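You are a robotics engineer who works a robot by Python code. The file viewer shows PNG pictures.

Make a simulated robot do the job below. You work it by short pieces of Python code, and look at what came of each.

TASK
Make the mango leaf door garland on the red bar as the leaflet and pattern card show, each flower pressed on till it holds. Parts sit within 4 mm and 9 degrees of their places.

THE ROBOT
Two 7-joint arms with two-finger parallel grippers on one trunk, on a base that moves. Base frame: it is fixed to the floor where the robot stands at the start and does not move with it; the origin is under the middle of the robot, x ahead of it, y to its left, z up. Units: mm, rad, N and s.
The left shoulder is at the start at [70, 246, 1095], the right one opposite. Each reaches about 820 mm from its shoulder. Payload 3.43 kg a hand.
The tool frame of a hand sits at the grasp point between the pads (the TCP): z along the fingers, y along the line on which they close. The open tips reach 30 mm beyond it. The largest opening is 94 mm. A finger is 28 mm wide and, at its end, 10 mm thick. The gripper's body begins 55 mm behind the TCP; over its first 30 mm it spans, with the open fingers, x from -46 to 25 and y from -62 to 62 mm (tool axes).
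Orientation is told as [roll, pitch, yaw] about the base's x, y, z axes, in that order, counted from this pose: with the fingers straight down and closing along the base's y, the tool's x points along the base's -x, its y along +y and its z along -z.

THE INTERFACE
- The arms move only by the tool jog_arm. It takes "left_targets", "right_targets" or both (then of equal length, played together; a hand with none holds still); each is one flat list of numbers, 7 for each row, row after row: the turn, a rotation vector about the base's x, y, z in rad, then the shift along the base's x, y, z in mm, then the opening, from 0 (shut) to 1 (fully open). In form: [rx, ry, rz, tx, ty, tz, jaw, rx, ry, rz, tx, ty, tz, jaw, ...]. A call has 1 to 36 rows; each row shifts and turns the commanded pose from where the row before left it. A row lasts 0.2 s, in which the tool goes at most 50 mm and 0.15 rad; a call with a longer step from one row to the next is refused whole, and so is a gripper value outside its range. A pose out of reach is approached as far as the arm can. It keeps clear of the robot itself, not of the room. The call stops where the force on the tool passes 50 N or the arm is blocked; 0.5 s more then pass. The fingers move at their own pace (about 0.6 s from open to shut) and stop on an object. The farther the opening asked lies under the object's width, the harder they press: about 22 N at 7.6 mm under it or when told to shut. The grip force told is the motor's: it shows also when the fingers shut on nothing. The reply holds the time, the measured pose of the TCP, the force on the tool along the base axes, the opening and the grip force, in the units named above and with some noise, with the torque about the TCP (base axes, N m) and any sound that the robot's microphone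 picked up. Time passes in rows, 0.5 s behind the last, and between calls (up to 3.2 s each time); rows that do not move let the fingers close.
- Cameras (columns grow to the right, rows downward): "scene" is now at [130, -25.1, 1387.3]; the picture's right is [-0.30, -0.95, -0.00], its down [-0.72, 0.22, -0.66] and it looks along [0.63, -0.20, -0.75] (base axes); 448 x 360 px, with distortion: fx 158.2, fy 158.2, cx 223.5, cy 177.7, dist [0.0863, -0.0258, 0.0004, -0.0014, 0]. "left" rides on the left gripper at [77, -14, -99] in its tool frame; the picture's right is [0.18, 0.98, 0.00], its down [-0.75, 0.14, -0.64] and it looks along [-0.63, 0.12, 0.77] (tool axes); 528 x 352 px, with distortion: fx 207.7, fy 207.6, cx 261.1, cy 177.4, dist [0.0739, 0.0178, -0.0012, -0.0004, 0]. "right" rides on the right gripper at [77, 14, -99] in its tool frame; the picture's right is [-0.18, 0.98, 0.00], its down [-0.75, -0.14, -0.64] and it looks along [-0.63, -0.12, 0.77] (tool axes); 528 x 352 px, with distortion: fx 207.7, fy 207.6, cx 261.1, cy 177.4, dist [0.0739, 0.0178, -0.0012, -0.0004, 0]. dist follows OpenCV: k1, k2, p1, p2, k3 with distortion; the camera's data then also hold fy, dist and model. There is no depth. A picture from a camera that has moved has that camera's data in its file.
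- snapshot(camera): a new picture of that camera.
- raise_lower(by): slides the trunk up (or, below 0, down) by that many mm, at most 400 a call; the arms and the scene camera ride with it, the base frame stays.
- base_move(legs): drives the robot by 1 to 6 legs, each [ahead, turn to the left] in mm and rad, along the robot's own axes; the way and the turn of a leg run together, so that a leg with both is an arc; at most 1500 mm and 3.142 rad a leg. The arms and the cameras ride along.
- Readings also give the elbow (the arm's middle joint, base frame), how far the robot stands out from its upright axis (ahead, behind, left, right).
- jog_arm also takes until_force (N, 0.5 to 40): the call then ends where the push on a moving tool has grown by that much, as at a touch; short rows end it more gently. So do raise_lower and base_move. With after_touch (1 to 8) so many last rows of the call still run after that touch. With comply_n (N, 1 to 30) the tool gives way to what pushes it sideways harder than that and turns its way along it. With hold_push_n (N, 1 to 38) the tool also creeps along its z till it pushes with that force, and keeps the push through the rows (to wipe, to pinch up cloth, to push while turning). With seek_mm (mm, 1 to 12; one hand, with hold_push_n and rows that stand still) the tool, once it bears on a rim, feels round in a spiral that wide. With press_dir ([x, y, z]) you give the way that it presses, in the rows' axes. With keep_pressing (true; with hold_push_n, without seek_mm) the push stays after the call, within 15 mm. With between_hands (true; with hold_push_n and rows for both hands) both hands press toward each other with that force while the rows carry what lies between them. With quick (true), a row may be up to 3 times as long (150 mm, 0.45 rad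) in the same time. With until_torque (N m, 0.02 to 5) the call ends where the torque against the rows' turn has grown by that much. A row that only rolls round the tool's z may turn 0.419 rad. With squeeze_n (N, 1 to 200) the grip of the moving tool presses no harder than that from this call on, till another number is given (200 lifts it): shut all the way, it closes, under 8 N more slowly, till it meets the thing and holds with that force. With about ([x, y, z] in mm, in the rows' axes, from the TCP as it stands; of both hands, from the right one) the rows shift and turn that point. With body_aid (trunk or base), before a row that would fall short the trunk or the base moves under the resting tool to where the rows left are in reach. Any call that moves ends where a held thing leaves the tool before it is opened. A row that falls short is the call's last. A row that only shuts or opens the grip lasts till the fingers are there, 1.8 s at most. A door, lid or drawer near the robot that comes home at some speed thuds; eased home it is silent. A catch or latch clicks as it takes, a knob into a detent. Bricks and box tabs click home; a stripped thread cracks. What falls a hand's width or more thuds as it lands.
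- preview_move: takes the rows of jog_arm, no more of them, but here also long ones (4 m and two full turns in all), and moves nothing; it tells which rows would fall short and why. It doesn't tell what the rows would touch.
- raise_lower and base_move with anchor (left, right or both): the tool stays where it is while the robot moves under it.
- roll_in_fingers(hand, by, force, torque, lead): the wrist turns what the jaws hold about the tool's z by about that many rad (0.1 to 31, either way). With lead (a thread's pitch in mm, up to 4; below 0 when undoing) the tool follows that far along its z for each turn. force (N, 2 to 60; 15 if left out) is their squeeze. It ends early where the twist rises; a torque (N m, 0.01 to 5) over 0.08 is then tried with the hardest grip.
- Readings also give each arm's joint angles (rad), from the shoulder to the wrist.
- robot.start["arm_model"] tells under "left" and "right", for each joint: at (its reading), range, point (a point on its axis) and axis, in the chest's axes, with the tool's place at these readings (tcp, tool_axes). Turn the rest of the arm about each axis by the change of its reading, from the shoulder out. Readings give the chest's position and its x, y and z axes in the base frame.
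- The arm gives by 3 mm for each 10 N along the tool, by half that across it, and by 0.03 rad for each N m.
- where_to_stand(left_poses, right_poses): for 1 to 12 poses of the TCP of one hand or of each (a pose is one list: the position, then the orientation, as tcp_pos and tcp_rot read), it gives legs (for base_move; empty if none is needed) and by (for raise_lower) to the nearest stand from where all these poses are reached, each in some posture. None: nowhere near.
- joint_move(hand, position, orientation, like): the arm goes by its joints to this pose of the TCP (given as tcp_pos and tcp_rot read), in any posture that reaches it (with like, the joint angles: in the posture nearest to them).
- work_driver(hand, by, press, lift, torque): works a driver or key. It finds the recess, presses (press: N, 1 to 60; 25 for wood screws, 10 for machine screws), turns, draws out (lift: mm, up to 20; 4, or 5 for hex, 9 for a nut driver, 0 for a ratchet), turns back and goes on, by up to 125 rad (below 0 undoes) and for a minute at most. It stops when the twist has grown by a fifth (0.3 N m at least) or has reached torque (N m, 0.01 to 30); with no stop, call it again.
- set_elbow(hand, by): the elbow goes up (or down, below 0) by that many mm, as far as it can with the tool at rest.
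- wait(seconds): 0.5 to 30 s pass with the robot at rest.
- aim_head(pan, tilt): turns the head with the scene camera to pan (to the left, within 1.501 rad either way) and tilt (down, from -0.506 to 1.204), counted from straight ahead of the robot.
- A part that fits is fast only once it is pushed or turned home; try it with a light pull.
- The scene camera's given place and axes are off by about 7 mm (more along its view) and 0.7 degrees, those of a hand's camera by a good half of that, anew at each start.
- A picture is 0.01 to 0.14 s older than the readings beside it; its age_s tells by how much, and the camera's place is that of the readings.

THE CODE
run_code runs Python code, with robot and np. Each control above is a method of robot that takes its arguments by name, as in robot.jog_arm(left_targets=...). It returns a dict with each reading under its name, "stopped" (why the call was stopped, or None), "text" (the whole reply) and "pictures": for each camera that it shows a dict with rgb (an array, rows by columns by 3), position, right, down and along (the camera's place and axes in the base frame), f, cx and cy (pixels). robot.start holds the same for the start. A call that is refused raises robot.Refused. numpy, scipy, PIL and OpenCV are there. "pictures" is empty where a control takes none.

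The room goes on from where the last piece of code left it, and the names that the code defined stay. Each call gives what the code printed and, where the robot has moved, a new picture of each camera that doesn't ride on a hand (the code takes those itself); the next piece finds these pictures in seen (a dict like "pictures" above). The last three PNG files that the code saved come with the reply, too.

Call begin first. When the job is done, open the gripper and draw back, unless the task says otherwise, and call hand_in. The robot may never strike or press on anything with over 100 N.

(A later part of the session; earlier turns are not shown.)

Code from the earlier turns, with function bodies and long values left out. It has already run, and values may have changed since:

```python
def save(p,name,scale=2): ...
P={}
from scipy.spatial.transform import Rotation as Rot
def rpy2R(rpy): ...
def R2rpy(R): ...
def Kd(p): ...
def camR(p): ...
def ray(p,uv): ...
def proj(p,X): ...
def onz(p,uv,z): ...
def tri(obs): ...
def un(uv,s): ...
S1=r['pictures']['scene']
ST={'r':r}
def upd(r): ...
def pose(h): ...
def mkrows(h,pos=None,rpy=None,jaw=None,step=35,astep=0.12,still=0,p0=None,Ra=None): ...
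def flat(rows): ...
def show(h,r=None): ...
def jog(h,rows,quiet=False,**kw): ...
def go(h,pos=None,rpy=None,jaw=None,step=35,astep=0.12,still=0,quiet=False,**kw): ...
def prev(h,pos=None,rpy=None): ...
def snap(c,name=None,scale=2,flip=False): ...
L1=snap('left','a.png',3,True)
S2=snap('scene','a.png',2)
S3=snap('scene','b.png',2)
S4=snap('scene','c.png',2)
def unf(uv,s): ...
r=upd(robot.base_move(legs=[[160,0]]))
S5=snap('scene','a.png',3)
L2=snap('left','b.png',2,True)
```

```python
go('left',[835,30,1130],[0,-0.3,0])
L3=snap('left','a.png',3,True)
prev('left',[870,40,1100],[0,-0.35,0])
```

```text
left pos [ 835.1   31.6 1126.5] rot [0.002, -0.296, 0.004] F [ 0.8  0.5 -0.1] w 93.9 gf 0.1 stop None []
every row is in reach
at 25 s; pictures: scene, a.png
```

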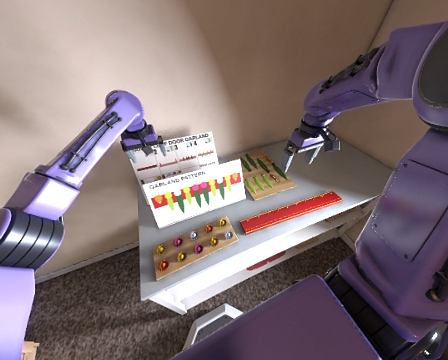

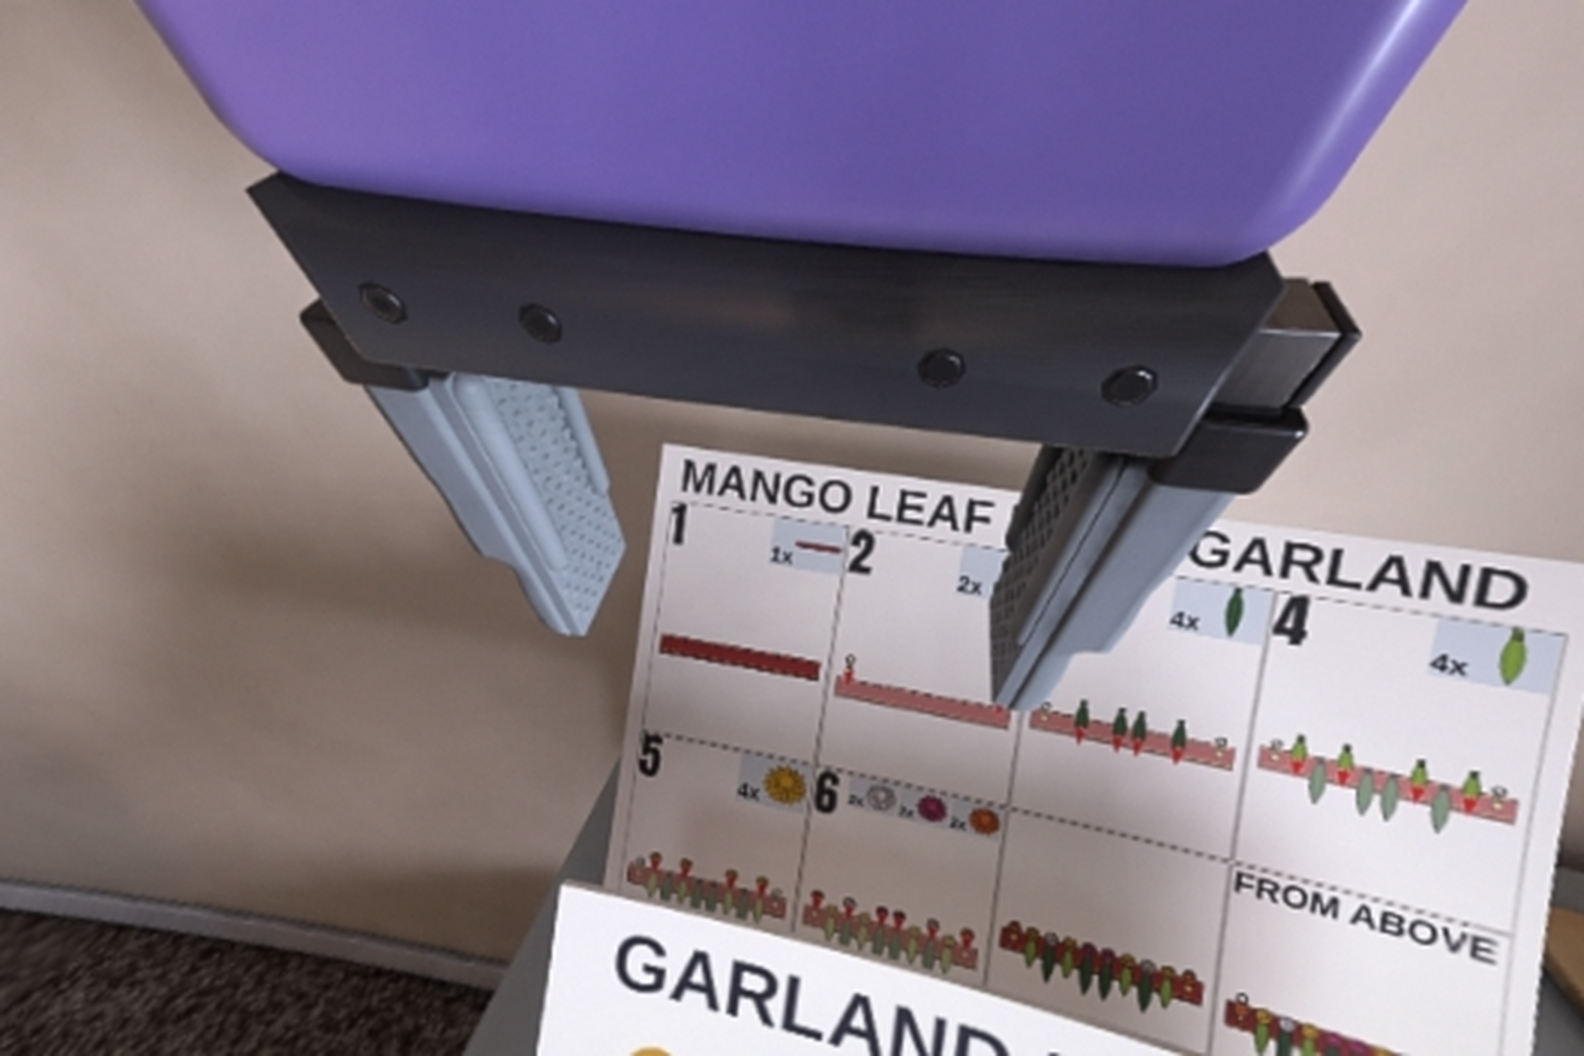

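```python
prev('left',[865,40,1090],[0,-0.15,0])
go('left',[865,40,1090],[0,-0.15,0])
L4=snap('left','a.png',3,True)
go('left',[800,120,1180],[0,-0.15,0])
prev('right',[700,-300,1140],[0,-0.15,0])
go('right',[700,-300,1140],[0,-0.15,0])
prev('right',[875,-190,1100],[0,-0.15,0])
go('right',[875,-190,1100],[0,-0.15,0])
R1=snap('right','b.png',3,True)
```

```text
left hand would fall short: row 1 (row 1: the arm is stretched; short by 19.0 mm and 0.052 rad; no clear posture reaches the last pose from here; it does with the base 100.0 mm ahead and 0.0 to the left; it does with the tool turned by [0.0, -0.524, 0.0] rad about the base axes; with body_aid the robot looks for a place from which the rows are in reach)
left pos [ 854.2   36.5 1107.8] rot [-0.003, -0.213, -0.005] F [-0.5  0.6 -0.6] w 93.9 gf 0.0 stop None ['left hand out of reach, approached as far as the arm can: row 2 (row 2: the arm is stretched; short by 20.0 mm and 0.052 rad)']
left pos [ 798.5  120.7 1180.3] rot [0.004, -0.149, 0.004] F [-0.4 -0.3  0.1] w 93.9 gf 0.1 stop None []
every row is in reach
right pos [ 702.2 -300.9 1136.5] rot [0.0, -0.147, -0.003] F [-0.3  0.2 -0.6] w 94.1 gf 0.0 stop None []
every row is in reach
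right pos [ 873.5 -189.4 1101.9] rot [0.004, -0.154, 0.005] F [ 0.4 -0.6 -1.1] w 94.1 gf 0.1 stop None []
at 32 s; pictures: scene, a.png, b.png
```

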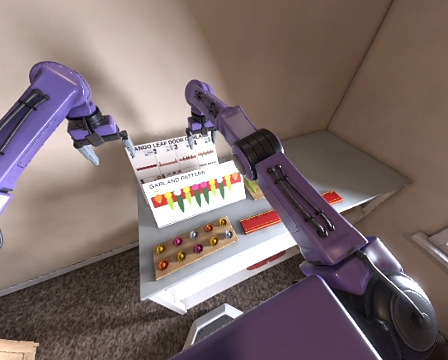

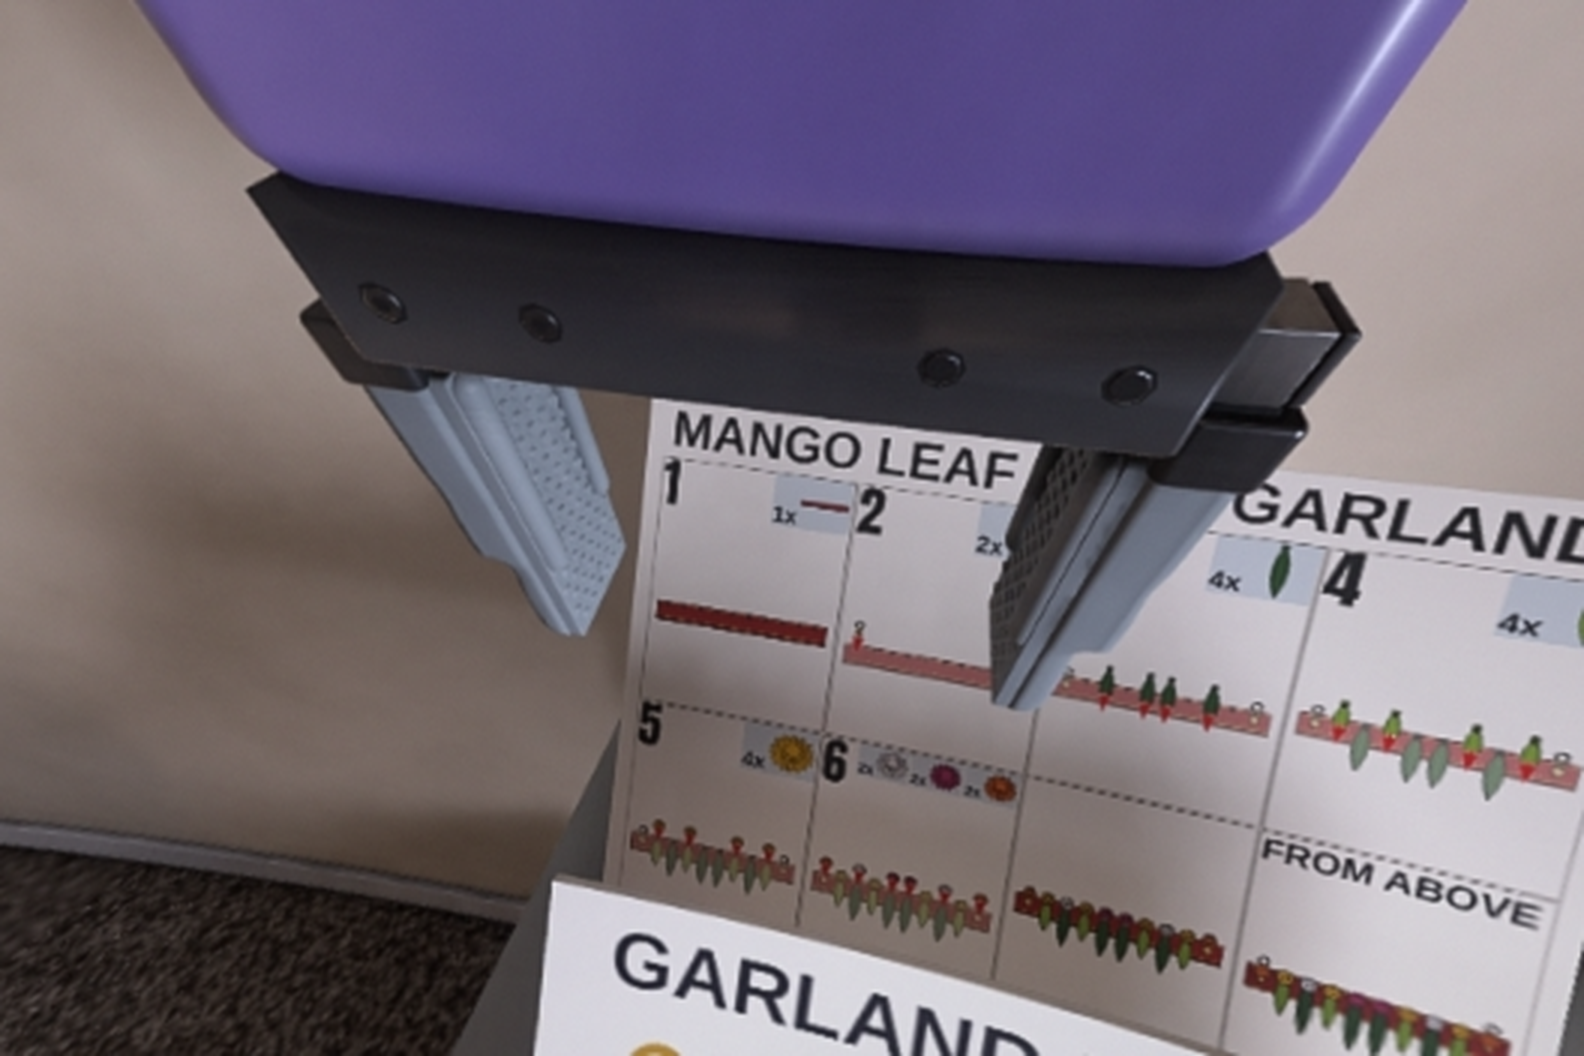

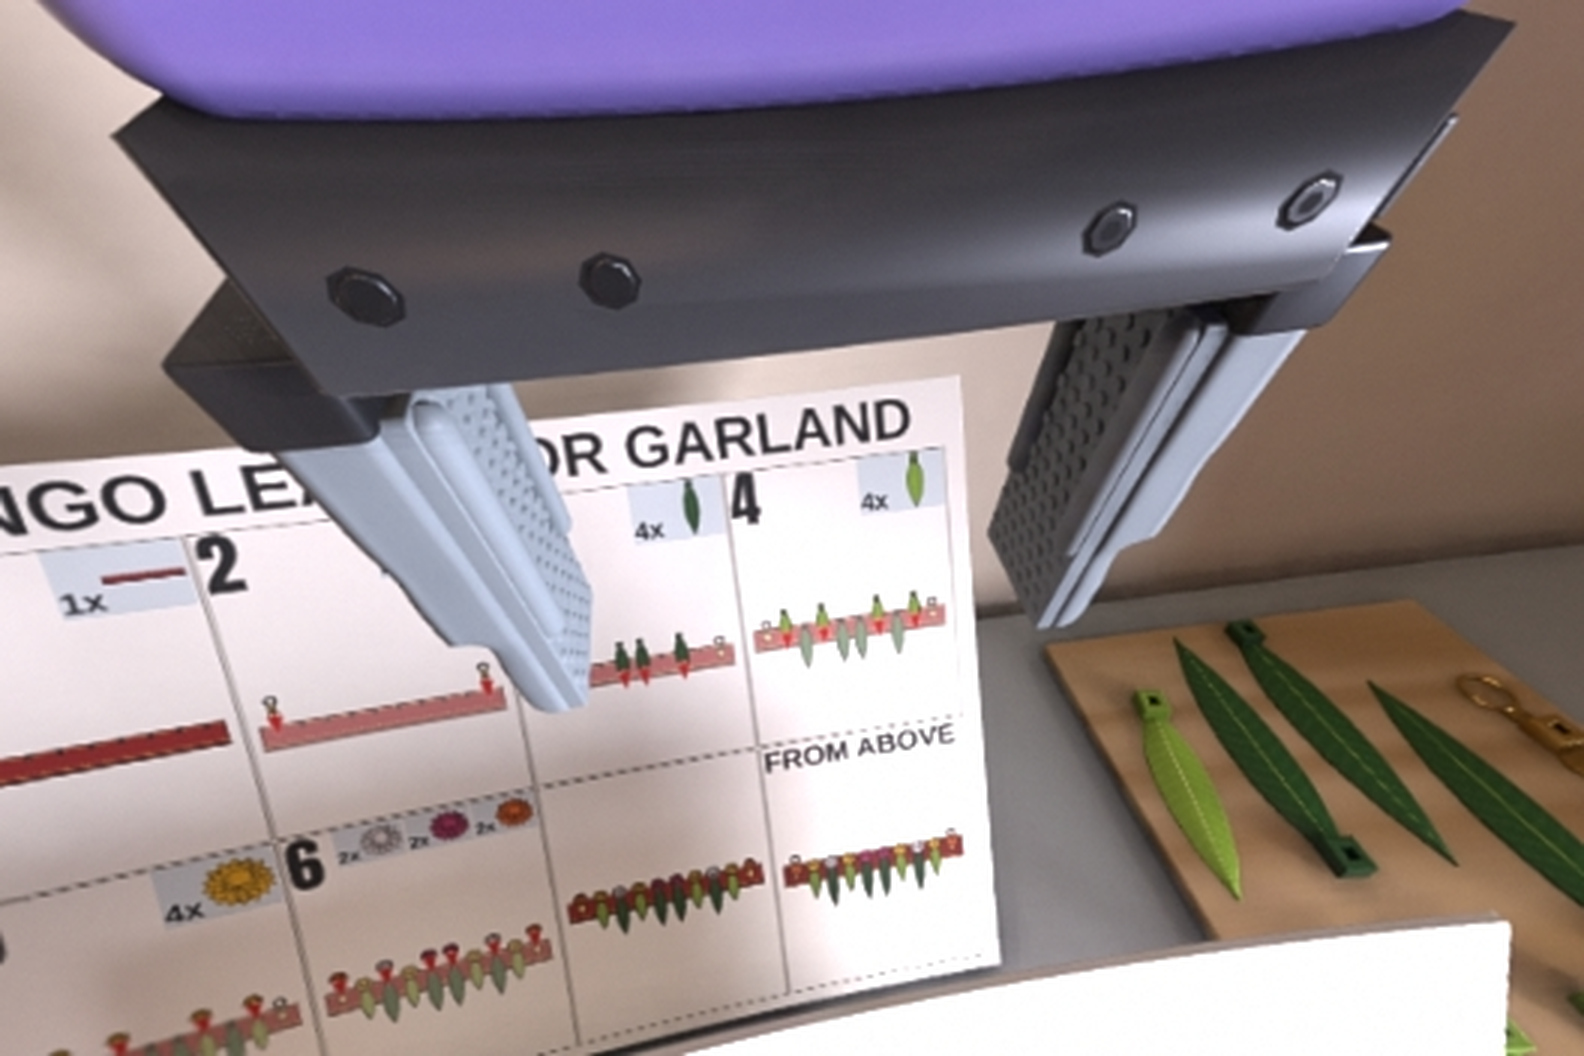

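```python
go('left',[640,200,1180],[0,0,0])
go('right',[868,-100,1095],[0,-0.15,0.2])
R2=snap('right','a.png',3,True)
go('right',[850,-300,1120],[0,-0.1,0])
go('right',[800,-500,1050],[0,0,0])
R3=snap('right','b.png',3,True)
```

```text
left pos [ 641.9  201.3 1182.9] rot [-0.001, -0.004, 0.001] F [0.9 0.6 0.4] w 93.9 gf 0.1 stop None []
right pos [ 868.6 -122.8 1097.1] rot [-0.006, -0.151, 0.152] F [-1.2 -0.5  0.9] w 94.1 gf 0.2 stop None ['right hand out of reach, approached as far as the arm can: row 3 (row 3: the arm is stretched; short by 21.0 mm and 0.052 rad)']
right pos [ 850. -297. 1118.] rot [0.0, -0.106, 0.0] F [-0.6  0.8  0.2] w 94.1 gf 0.0 stop None []
right pos [ 798.2 -503.1 1051.3] rot [0.003, 0.0, 0.005] F [ 0.6  0.3 -0.3] w 94.1 gf 0.0 stop None []
at 39 s; pictures: scene, a.png, b.png
```

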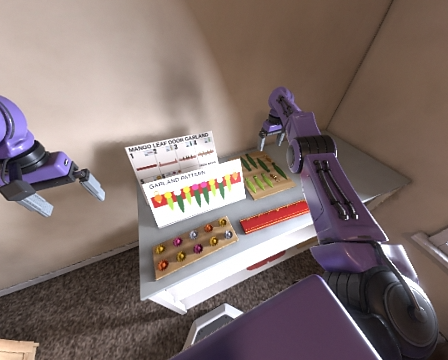

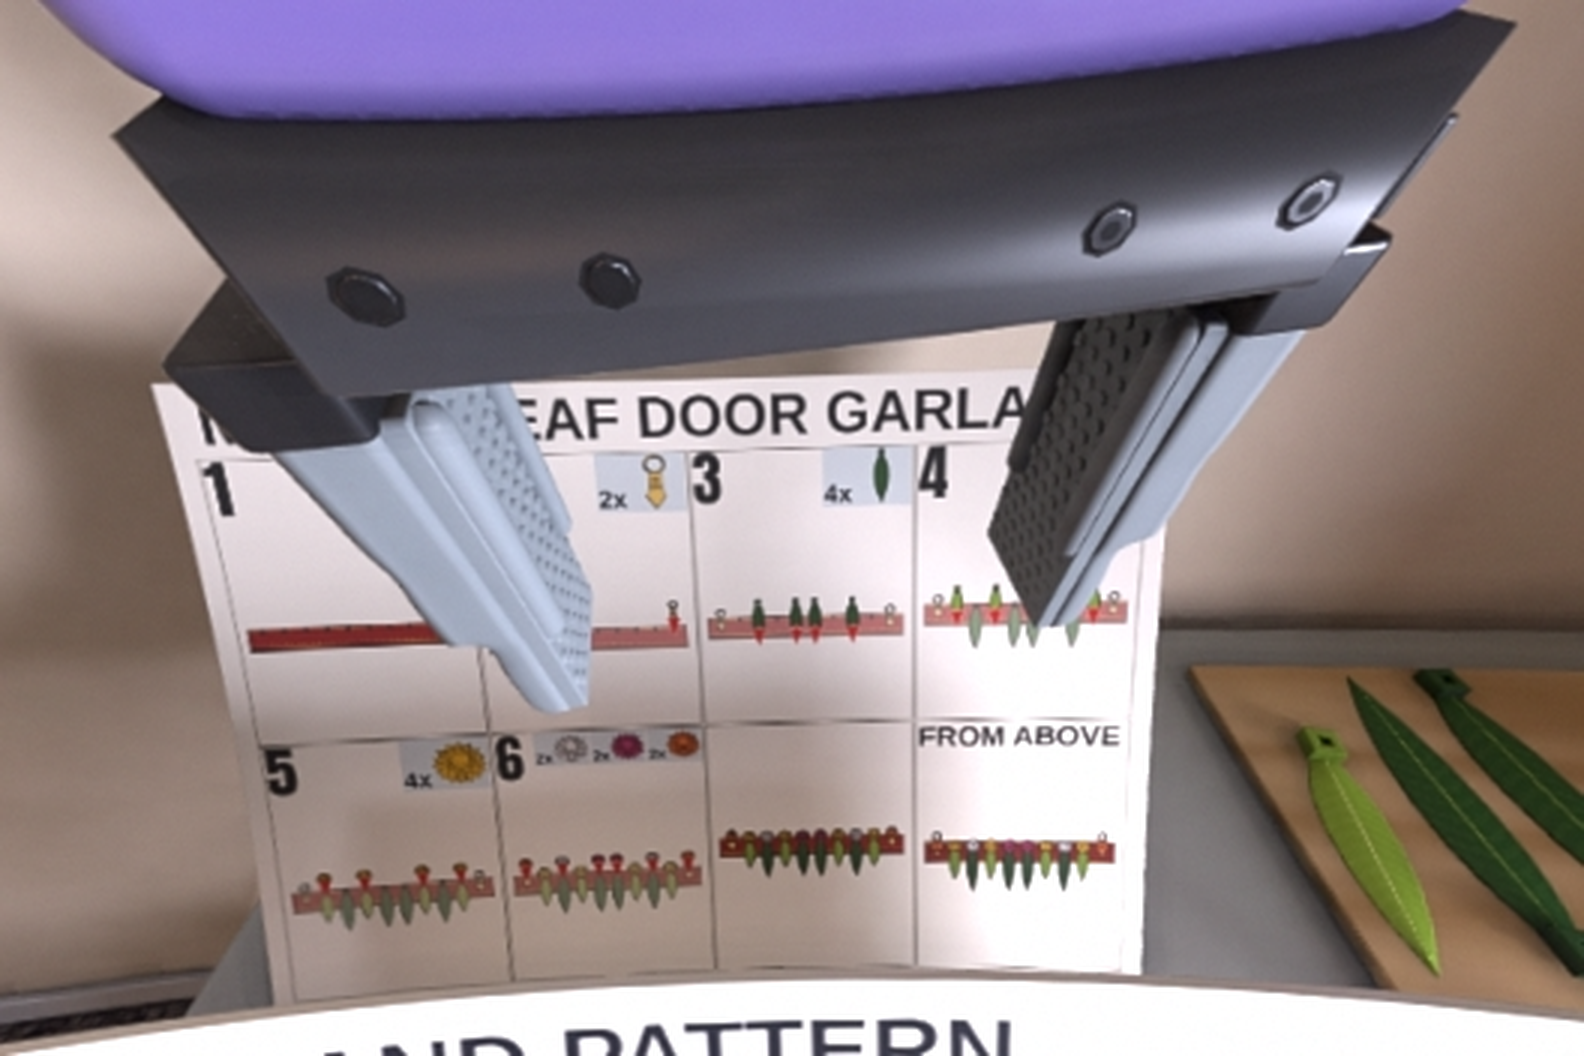

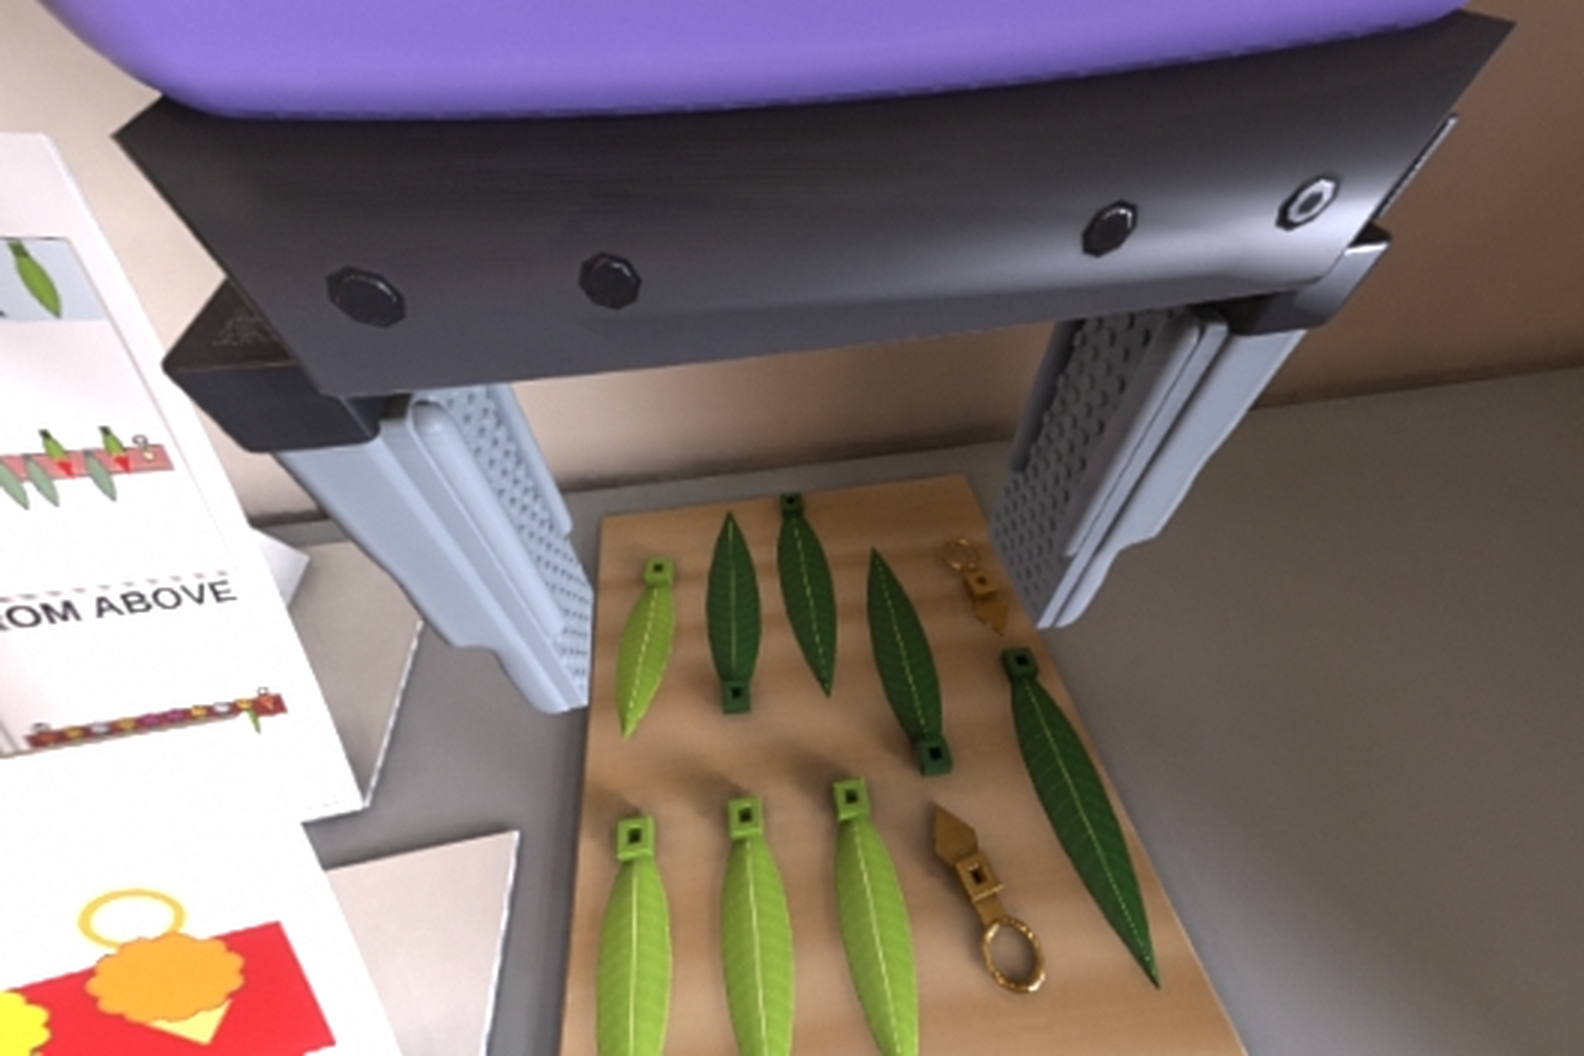

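```python
go('right',[740,-520,1000],[0,0,0],still=2)
R4=snap('right','a.png',3,True)
go('right',[590,-520,960],[0,0,0],still=2)
R5=snap('right','b.png',3,True)
go('right',[590,-400,900],[0,0,0],still=2)
R6=snap('right','c.png',3,True)
```

```text
right pos [ 740.1 -522.9 1001.4] rot [0.002, 0.001, -0.006] F [ 0.9 -0.7  0. ] w 94.1 gf 0.0 stop None []
right pos [ 589.  -517.   960.1] rot [-0.002, -0.002, 0.003] F [-0.1  0.7  0.3] w 94.1 gf 0.0 stop None []
right pos [ 589.8 -398.2  896.8] rot [-0.002, 0.0, 0.003] F [-0.8 -0.2 -0.4] w 94.1 gf 0.0 stop None []
at 44 s; pictures: scene, a.png, b.png, c.png
```

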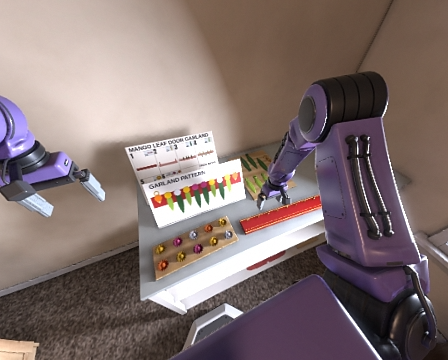

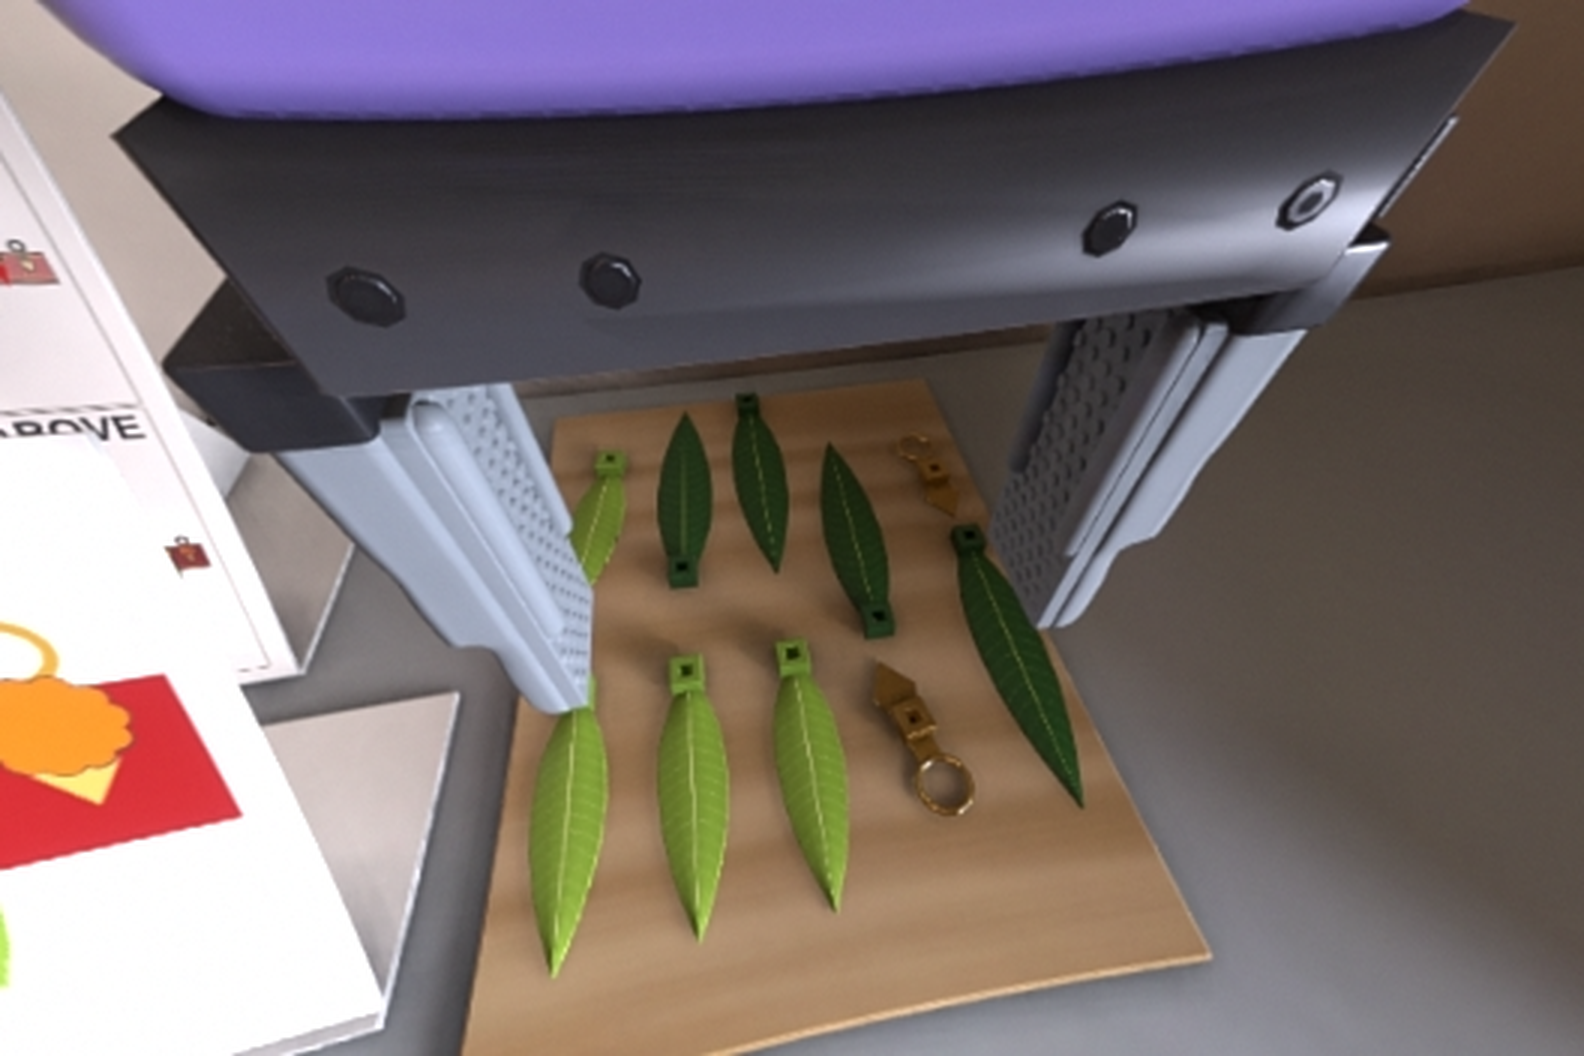

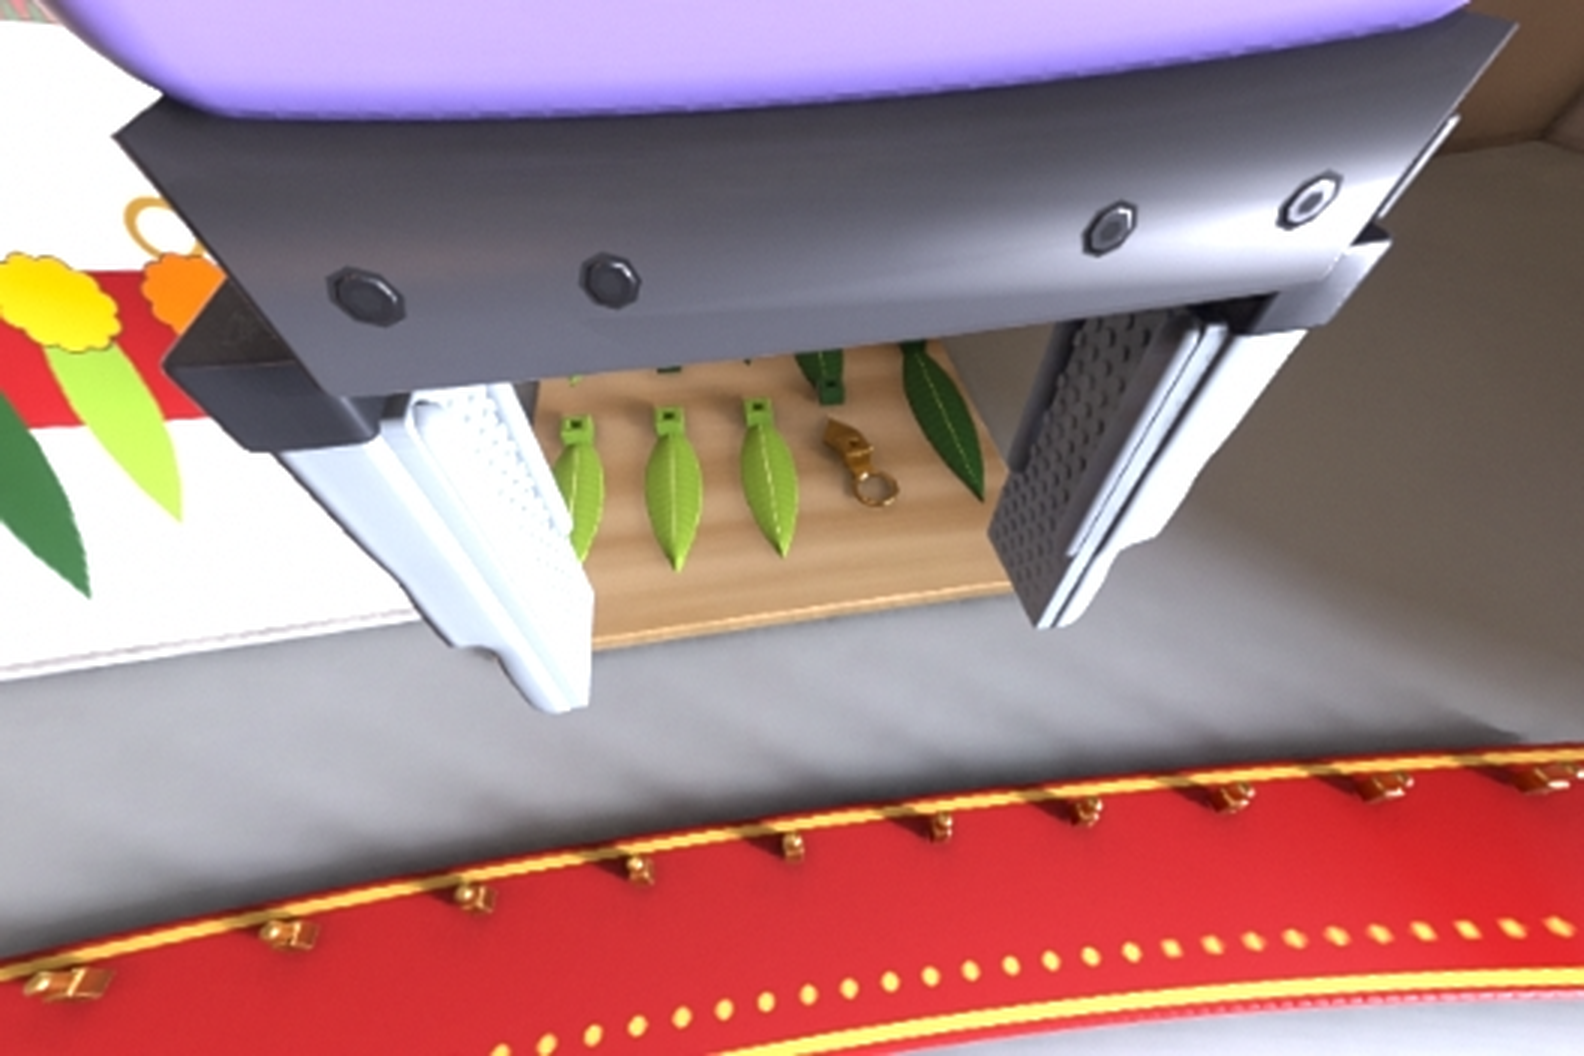

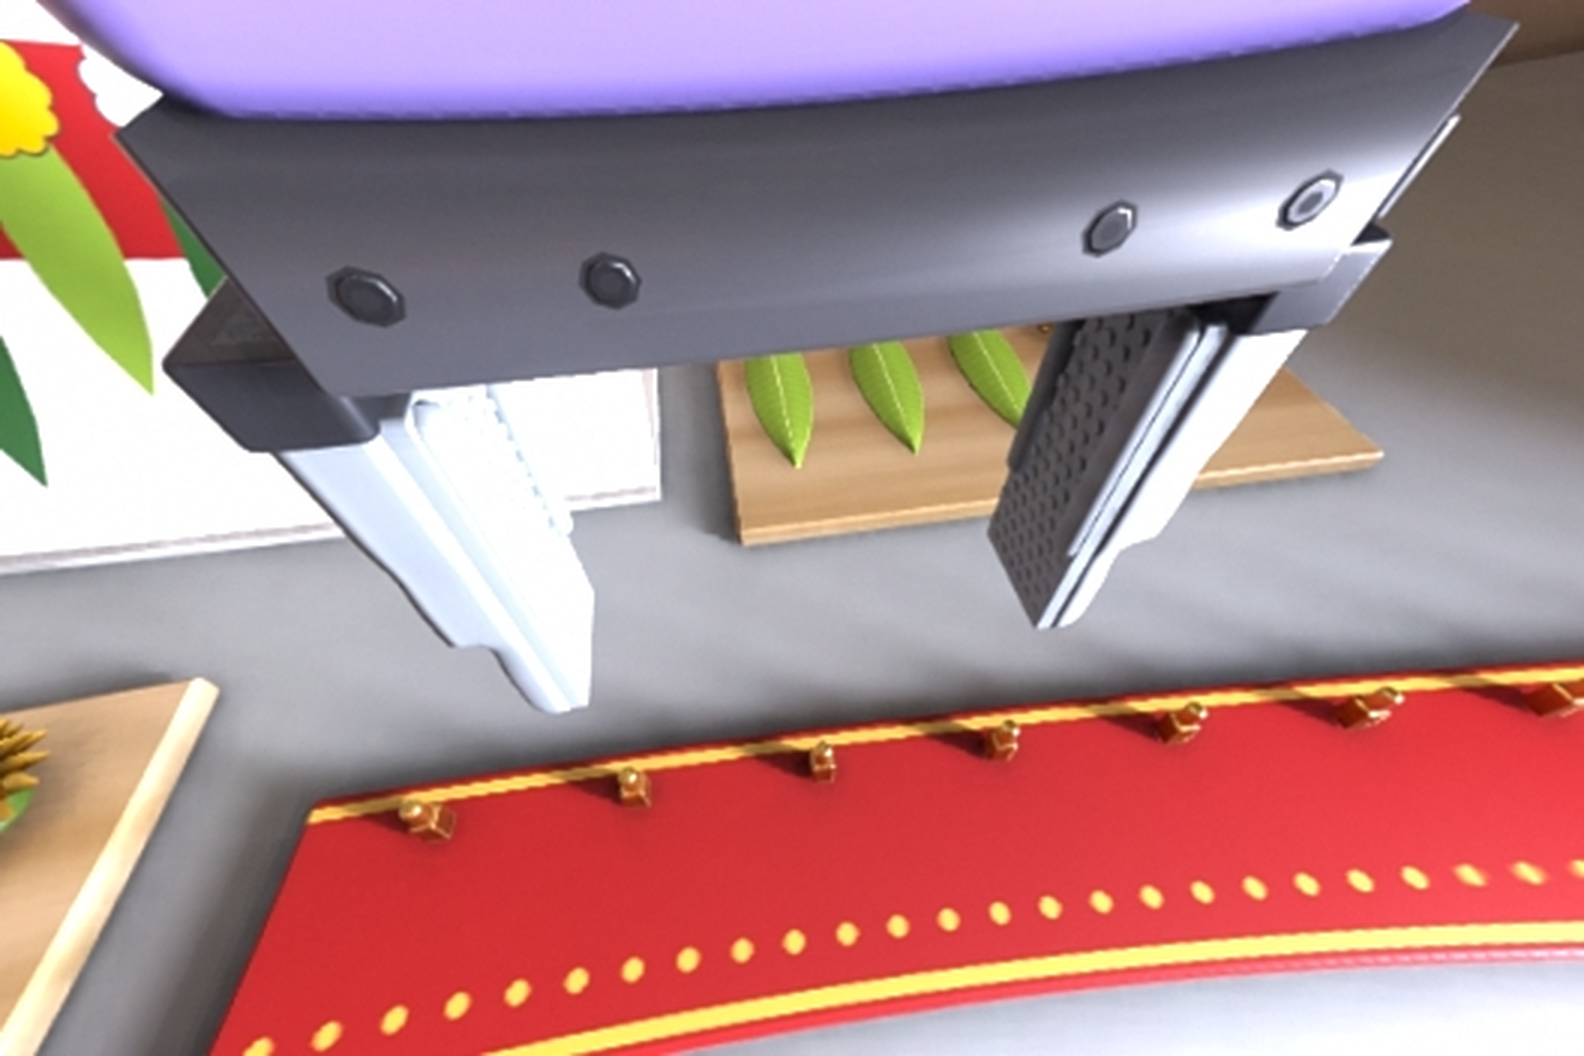

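```python
def T3(*a): 
    X,e=tri([(p,unf(uv,3)) for p,uv in a]); return X.round(1),e
H={'l1':[(R3,(658,568)),(R4,(611,458)),(R1,(1151,699)),(R2,(1324,741))],
'd1':[(R3,(736,692)),(R4,(682,566)),(R1,(1351,856))],
'd2':[(R3,(790,501)),(R4,(747,401)),(R1,(1247,629))],
'd3':[(R3,(934,753)),(R4,(877,616)),(R5,(828,385))],
'd4':[(R3,(1021,660)),(R4,(969,536))],
'h1':[(R3,(981,581)),(R4,(934,467)),(R1,(1560,727))],
'h2':[(R3,(978,875)),(R4,(913,718)),(R5,(854,442))],
'l2':[(R3,(634,835)),(R5,(577,425))],
'l3':[(R3,(745,815)),(R4,(686,669)),(R5,(668,415))],
'l4':[(R3,(851,796)),(R4,(792,652)),(R5,(757,406))]}
for k,v in H.items(): print(k,T3(*v))
for a,b in [((35,985),(410,810)),((270,930),(631,777)),((464,892),(822,751)),((636,864),(1009,729)),((793,841),(1195,711)),((943,820),(1390,696))]:
    print(T3((R5,a),(R6,b)))
print('tray',T3((R4,(1211,957)),(R6,(1382,455))), T3((R4,(925,379)),(R3,(964,476))),T3((R4,(556,418)),(R3,(604,519))))
```

```text
l1 (array([ 982.1, -439.3,  807.2]), [1.01, 1.27, 0.37, 0.87])
d1 (array([ 882.6, -480. ,  809. ]), [1.05, 0.97, 1.8])
d2 (array([1023.7, -536.8,  808.7]), [0.99, 0.85, 0.4])
d3 (array([ 831.7, -581.8,  806. ]), [0.35, 0.87, 0.45])
d4 (array([ 878.6, -654. ,  800.4]), [0.58, 0.57])
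h1 (array([ 930.8, -647.3,  810.4]), [0.92, 0.8, 0.53])
h2 (array([ 773.3, -583.6,  808.4]), [0.9, 0.76, 0.3])
l2 (array([ 821.2, -422. ,  805.2]), [0.97, 0.79])
l3 (array([ 819.5, -477.6,  806.6]), [0.88, 0.8, 0.06])
l4 (array([ 818.4, -532.6,  806.7]), [0.63, 0.62, 0.02])
(array([ 582.7, -293.8,  816.9]), [0.75, 0.77])
(array([ 578.7, -350.2,  819.4]), [0.11, 0.12])
(array([ 576. , -403.3,  817.8]), [0.04, 0.05])
(array([ 572.3, -457.7,  818.6]), [0.26, 0.3])
(array([ 568.6, -511.1,  820.1]), [0.18, 0.23])
(array([ 565.2, -564. ,  821.4]), [0.27, 0.37])
tray (array([ 669.3, -668.9,  796.9]), [0.17, 0.15]) (array([1041.4, -680. ,  792.4]), [0.91, 0.91]) (array([1041.9, -400. ,  798.5]), [0.59, 0.57])
at 44 s; pictures: none, as the robot has not moved
```

```python
go('right',[560,-420,1080],[0,0,0])
poses=[[1024,-537,830,0,0,0],[982,-439,830,0,0,0],[931,-647,830,0,0,0],[583,-294,840,0,0,0],[568,-511,840,0,0,0],[552,-780,840,0,0,0],[1024,-537,900,0,0,0],[883,-480,830,0,0,3.1]]
print(robot.where_to_stand(right_poses=poses)['text'])
print(robot.where_to_stand(right_poses=poses+[[545,100,850,0,0,0],[605,100,850,0,0,0]])['text'])
print(ST['r']['text'])
print(T3((R5,(35,985)),(R6,(410,810))))
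# shelves' front edge from the first right picture and scene pictures
print('leg foot',tri([(P['scene'],un((556,802),3)),(S5,un((559,942),3)),(S1,un((545,1048),3))]))
print('table corner',tri([(P['scene'],un((429,679),3)),(S5,un((425,898),3)),(S1,un((434,862),3))]))
print('table corner R',tri([(P['scene'],un((1275,462),3)),(S2,un((727,62),2))]))
go('right',[420,-420,1000],[0,0,0])
R7=snap('right','a.png',2,True)
go('right',[560,-420,1080],[0,0,0])
```

```text
right pos [ 560.6 -419.6 1078.1] rot [0.002, 0.006, 0.001] F [0.2 0.5 0. ] w 94.1 gf 0.0 stop None []
legs: None
by: None
legs: None
by: None
time: 45.4
left_tcp_pos: [640.5, 199.4, 1182.0]
left_tcp_rot: [0.001, -0.004, 0.001]
left_force: [1.2, -0.4, -0.1]
left_moment: [0.0, 0.01, -0.01]
left_grip_width: 93.9
left_grip_force: 0.1
left_joint angles: [1.841, 0.84, 1.74, 1.747, -0.386, -2.435, 1.901]
left_elbow: [439.4, 443.4, 1256.2]
right_tcp_pos: [560.6, -419.6, 1078.1]
right_tcp_rot: [0.002, 0.006, 0.001]
right_force: [0.2, 0.5, 0.0]
right_moment: [-0.02, 0.02, 0.01]
right_grip_width: 94.1
right_grip_force: 0.0
right_joint angles: [2.847, 0.0, -0.529, 2.035, 0.464, -1.011, -0.368]
right_elbow: [340.5, -261.8, 1469.6]
right joints allow a turn about the tool's z of: [1.92, -2.793]
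trunk travel left (down, up): [-775.0, 65.0]
robot x, y, heading: [162.8, 3.5, -0.002]
stands out: [535.0, 272.0, 513.0, 481.0]
chest position: [160.2, 0.5, 1195.2]
chest axes: [[1.0, -0.0004, -0.0002], [0.0004, 1.0, 0.0002], [0.0002, -0.0002, 1.0]]
head pan, tilt: [-0.4, 0.801]
(array([ 582.7, -293.8,  816.9]), [0.75, 0.77])
leg foot (array([501.05, 154.27,  53.01]), [0.58, 0.67, 0.72])
table corner (array([496.16, 195.35, 774.04]), [0.64, 1.05, 0.22])
table corner R (array([ 239.51, -415.98, 1193.89]), [4.58, 5.09])
right pos [ 421.7 -422.2 1001.8] rot [0.005, -0.001, -0.006] F [ 0.4  0.8 -1.2] w 94.1 gf 0.0 stop None []
right pos [ 556.2 -418.9 1082.7] rot [-0.004, 0.005, -0.001] F [0.7 0.2 0.5] w 94.1 gf 0.1 stop None []
at 49 s; pictures: scene, a.png
```

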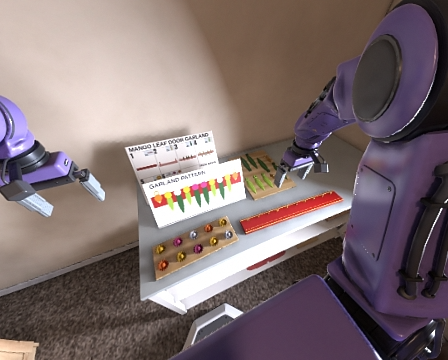

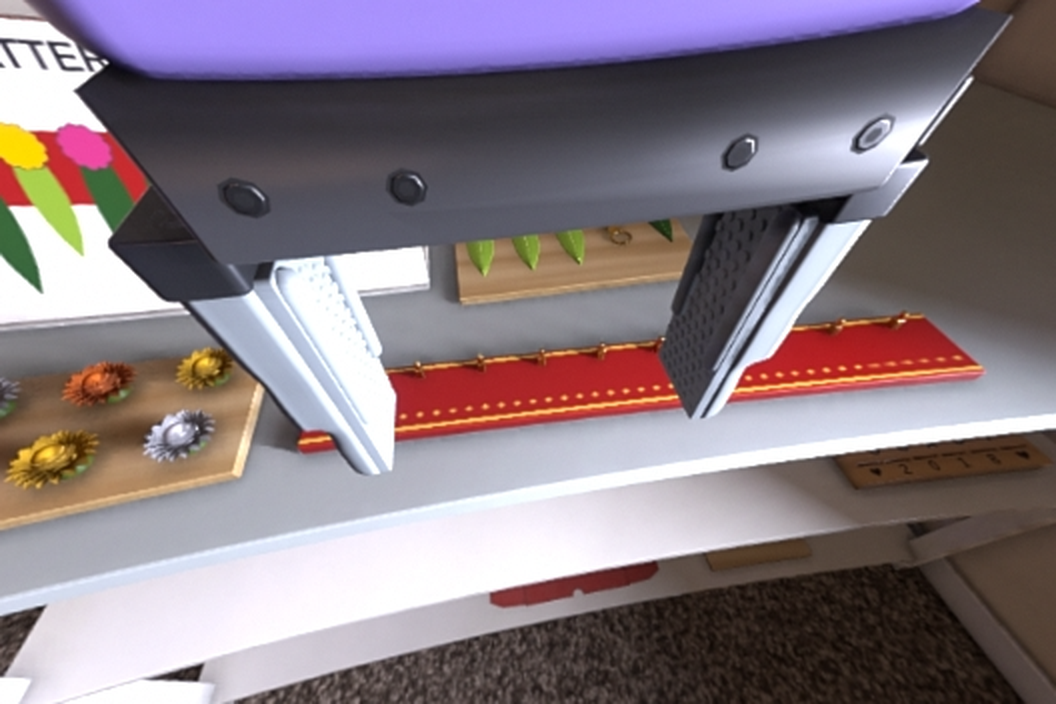

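```python
print(onz(R7,unf([(5,597),(500,492),(1050,414)],2),789).round(0))
for z in (100,150,200): print('low shelf',z,onz(R7,unf([(230,700),(560,625),(905,565)],2),z).round(0).tolist())
for z in (400,450,500): print('mid shelf',z,onz(R7,unf([(20,703),(560,566),(905,521)],2),z).round(0).tolist())
AM=robot.start['arm_model']
def fk(h,q,allp=False):
    m=AM[h]; R=np.eye(3); t=np.zeros(3); pts=[];axs=[]
    for i in range(7):
        a=np.array(m['axis'][i]); a=a/np.linalg.norm(a); p=np.array(m['point'][i])
        pts.append(R@p+t); axs.append(R@a)
        Ri=Rot.from_rotvec(a*(q[i]-m['at'][i])).as_matrix()
        t=R@(p-Ri@p)+t; R=R@Ri
    tcp=R@np.array(m['tcp'])+t; Rt=R@np.array(m['tool_axes']).T
    return (tcp,Rt,np.array(pts),np.array(axs)) if allp else (tcp,Rt)
r=ST['r']; C=np.array(r['chest axes']).T; c0=np.array(r['chest position'])
t,Rt=fk('right',r['right_joint angles']); print(C@t+c0,R2rpy(C@Rt),r['right_tcp_pos'])
def ik(h,pos,R,q0,it=80,margin=0.03):
    rg=np.array(AM[h]['range']); q=np.array(q0,float)
    for k in range(it):
        t,Rt,pts,axs=fk(h,q,True)
        e=np.r_[pos-t,200*Rot.from_matrix(R@Rt.T).as_rotvec()]
        if np.linalg.norm(e)<0.3: return q,True
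        J=np.r_[np.cross(axs,t-pts).T,200*axs.T]
        dq=J.T@np.linalg.solve(J@J.T+100*np.eye(6),e)
        s=np.abs(dq).max()
        if s>0.4: dq*=0.4/s
        q=np.clip(q+dq,rg[:,0]+margin,rg[:,1]-margin)
    return q,False
q0=np.array(r['right_joint angles'])
for q in ([0,0,0,0.035,0,0,0],[1.57,0,0,0.035,0,0,0],[1.57,1.57,0,0.035,0,0,0]):
    t,Rt,pts,axs=fk('right',q,True); print(t,pts.round(0).tolist(),np.linalg.norm(pts[5]-pts[1]))
for ps in ([[1024,-537,830,0,0,0]],[[982,-439,830,0,0,0]],[[931,-647,830,0,0,0]],[[1024,-537,830,0,-0.3,0]],[[1024,-537,830,0,-0.5,0]]):
    print(ps,robot.where_to_stand(right_poses=ps)['text'])
```

```text
[[ 473. -110.  789.]
 [ 468. -404.  789.]
 [ 460. -838.  789.]]
low shelf 100 [[485.0, 107.0, 100.0], [460.0, -481.0, 100.0], [450.0, -1205.0, 100.0]]
low shelf 150 [[478.0, 81.0, 150.0], [454.0, -477.0, 150.0], [445.0, -1166.0, 150.0]]
low shelf 200 [[471.0, 56.0, 200.0], [448.0, -473.0, 200.0], [440.0, -1126.0, 200.0]]
mid shelf 400 [[506.0, 176.0, 400.0], [494.0, -475.0, 400.0], [472.0, -1013.0, 400.0]]
mid shelf 450 [[495.0, 135.0, 450.0], [483.0, -470.0, 450.0], [463.0, -970.0, 450.0]]
mid shelf 500 [[483.0, 93.0, 500.0], [473.0, -466.0, 500.0], [454.0, -927.0, 500.0]]
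[ 558.19 -418.26 1084.38] [-0.01  0.   -0.  ] [556.2, -418.9, 1082.7]
[  51.62 -246.21 -814.62] [[70.0, -177.0, 0.0], [70.0, -246.0, 0.0], [70.0, -246.0, -87.0], [40.0, -246.0, -289.0], [66.0, -246.0, -397.0], [58.0, -246.0, -625.0], [56.0, -246.0, -680.0]] 624.9536343237991
[ 884.51 -246.13  -18.72] [[70.0, -177.0, 0.0], [70.0, -246.0, 0.0], [157.0, -246.0, 0.0], [359.0, -246.0, -30.0], [467.0, -246.0, -4.0], [695.0, -246.0, -12.0], [750.0, -246.0, -14.0]] 624.9536343237994
[   70.4  -1060.83   -18.11] [[70.0, -177.0, 0.0], [70.0, -246.0, 0.0], [70.0, -333.0, 0.0], [70.0, -536.0, -30.0], [70.0, -644.0, -4.0], [70.0, -871.0, -12.0], [70.0, -926.0, -13.0]] 624.9536343237994
[[1024, -537, 830, 0, 0, 0]] legs: None
by: None
[[982, -439, 830, 0, 0, 0]] legs: [[0.0, -1.571], [300.0, 0.0], [0.0, 2.618]]
by: -100.0
[[931, -647, 830, 0, 0, 0]] legs: [[0.0, -1.571], [525.0, 0.0], [0.0, 2.618]]
by: -100.0
[[1024, -537, 830, 0, -0.3, 0]] legs: [[0.0, -1.571], [450.0, 0.0], [0.0, 2.618]]
by: -200.0
[[1024, -537, 830, 0, -0.5, 0]] legs: [[0.0, -1.571], [450.0, 0.0], [0.0, 2.618]]
by: -200.0
at 49 s; pictures: scene
```

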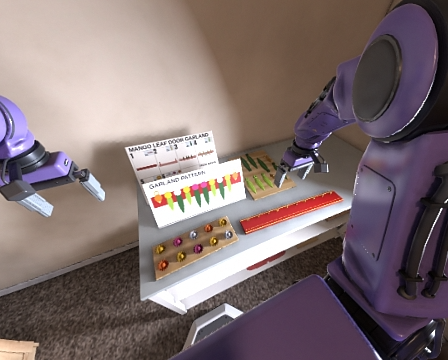

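```python
def inchest(pos,rpy,bx,by,psi,cz):
    Rz=Rot.from_euler('z',psi).as_matrix()
    return Rz.T@(np.array(pos,float)-[bx,by,cz]), Rz.T@rpy2R(rpy)
rng=np.random.default_rng(0)
def sols(h,pos,R,n=12):
    rg=np.array(AM[h]['range']); out=[]
    for i in range(n):
        q0=np.array([rng.uniform(0.5,2.9),rng.uniform(0,2),rng.uniform(-2,2),rng.uniform(0.3,2.3),rng.uniform(-2,2),rng.uniform(-2.5,-0.5),rng.uniform(-2,2)])
        q,ok=ik(h,pos,R,q0,it=40)
        if ok: out.append(q)
    return out
pts_={'d2':[1024,-537,828],'l1':[982,-439,828],'h1':[931,-647,828],'p0':[583,-294,835],'p4':[568,-511,835],'p9':[552,-780,835],'f':[545,100,850]}
for bx,by,psi in [(175,-450,1.0),(175,-400,0.8)]:
    sh=np.array([bx,by])+Rot.from_euler('z',psi).as_matrix()[:2,:2]@[70,-246]
    print('stand',bx,by,psi,'shoulder',sh)
    for cz in (1020,1150,1250):
        print(cz,{k:(int(np.linalg.norm(np.r_[sh,cz]-np.array(v)-[0,0,190])),len(sols('right',*inchest(v,[0,0,0],bx,by,psi,cz),n=6))) for k,v in pts_.items()})
```

```text
stand 175 -450 1.0 shoulder [ 419.82 -524.01]
1020 {'d2': (604, 4), 'l1': (568, 4), 'h1': (525, 5), 'p0': (282, 5), 'p4': (148, 0), 'p9': (288, 1), 'f': (636, 0)}
1150 {'d2': (618, 5), 'l1': (583, 6), 'h1': (542, 5), 'p0': (308, 6), 'p4': (194, 0), 'p9': (314, 3), 'f': (645, 0)}
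1250 {'d2': (647, 0), 'l1': (614, 5), 'h1': (574, 6), 'p0': (360, 5), 'p4': (269, 3), 'p9': (365, 6), 'f': (670, 0)}
stand 175 -400 0.8 shoulder [ 400.24 -521.17]
1020 {'d2': (623, 5), 'l1': (587, 4), 'h1': (545, 5), 'p0': (291, 5), 'p4': (168, 0), 'p9': (300, 3), 'f': (638, 0)}
1150 {'d2': (637, 0), 'l1': (602, 5), 'h1': (561, 5), 'p0': (317, 5), 'p4': (209, 0), 'p9': (325, 2), 'f': (647, 0)}
1250 {'d2': (665, 0), 'l1': (631, 0), 'h1': (592, 3), 'p0': (368, 6), 'p4': (280, 6), 'p9': (375, 6), 'f': (671, 0)}
at 49 s; pictures: none, as the robot has not moved
```

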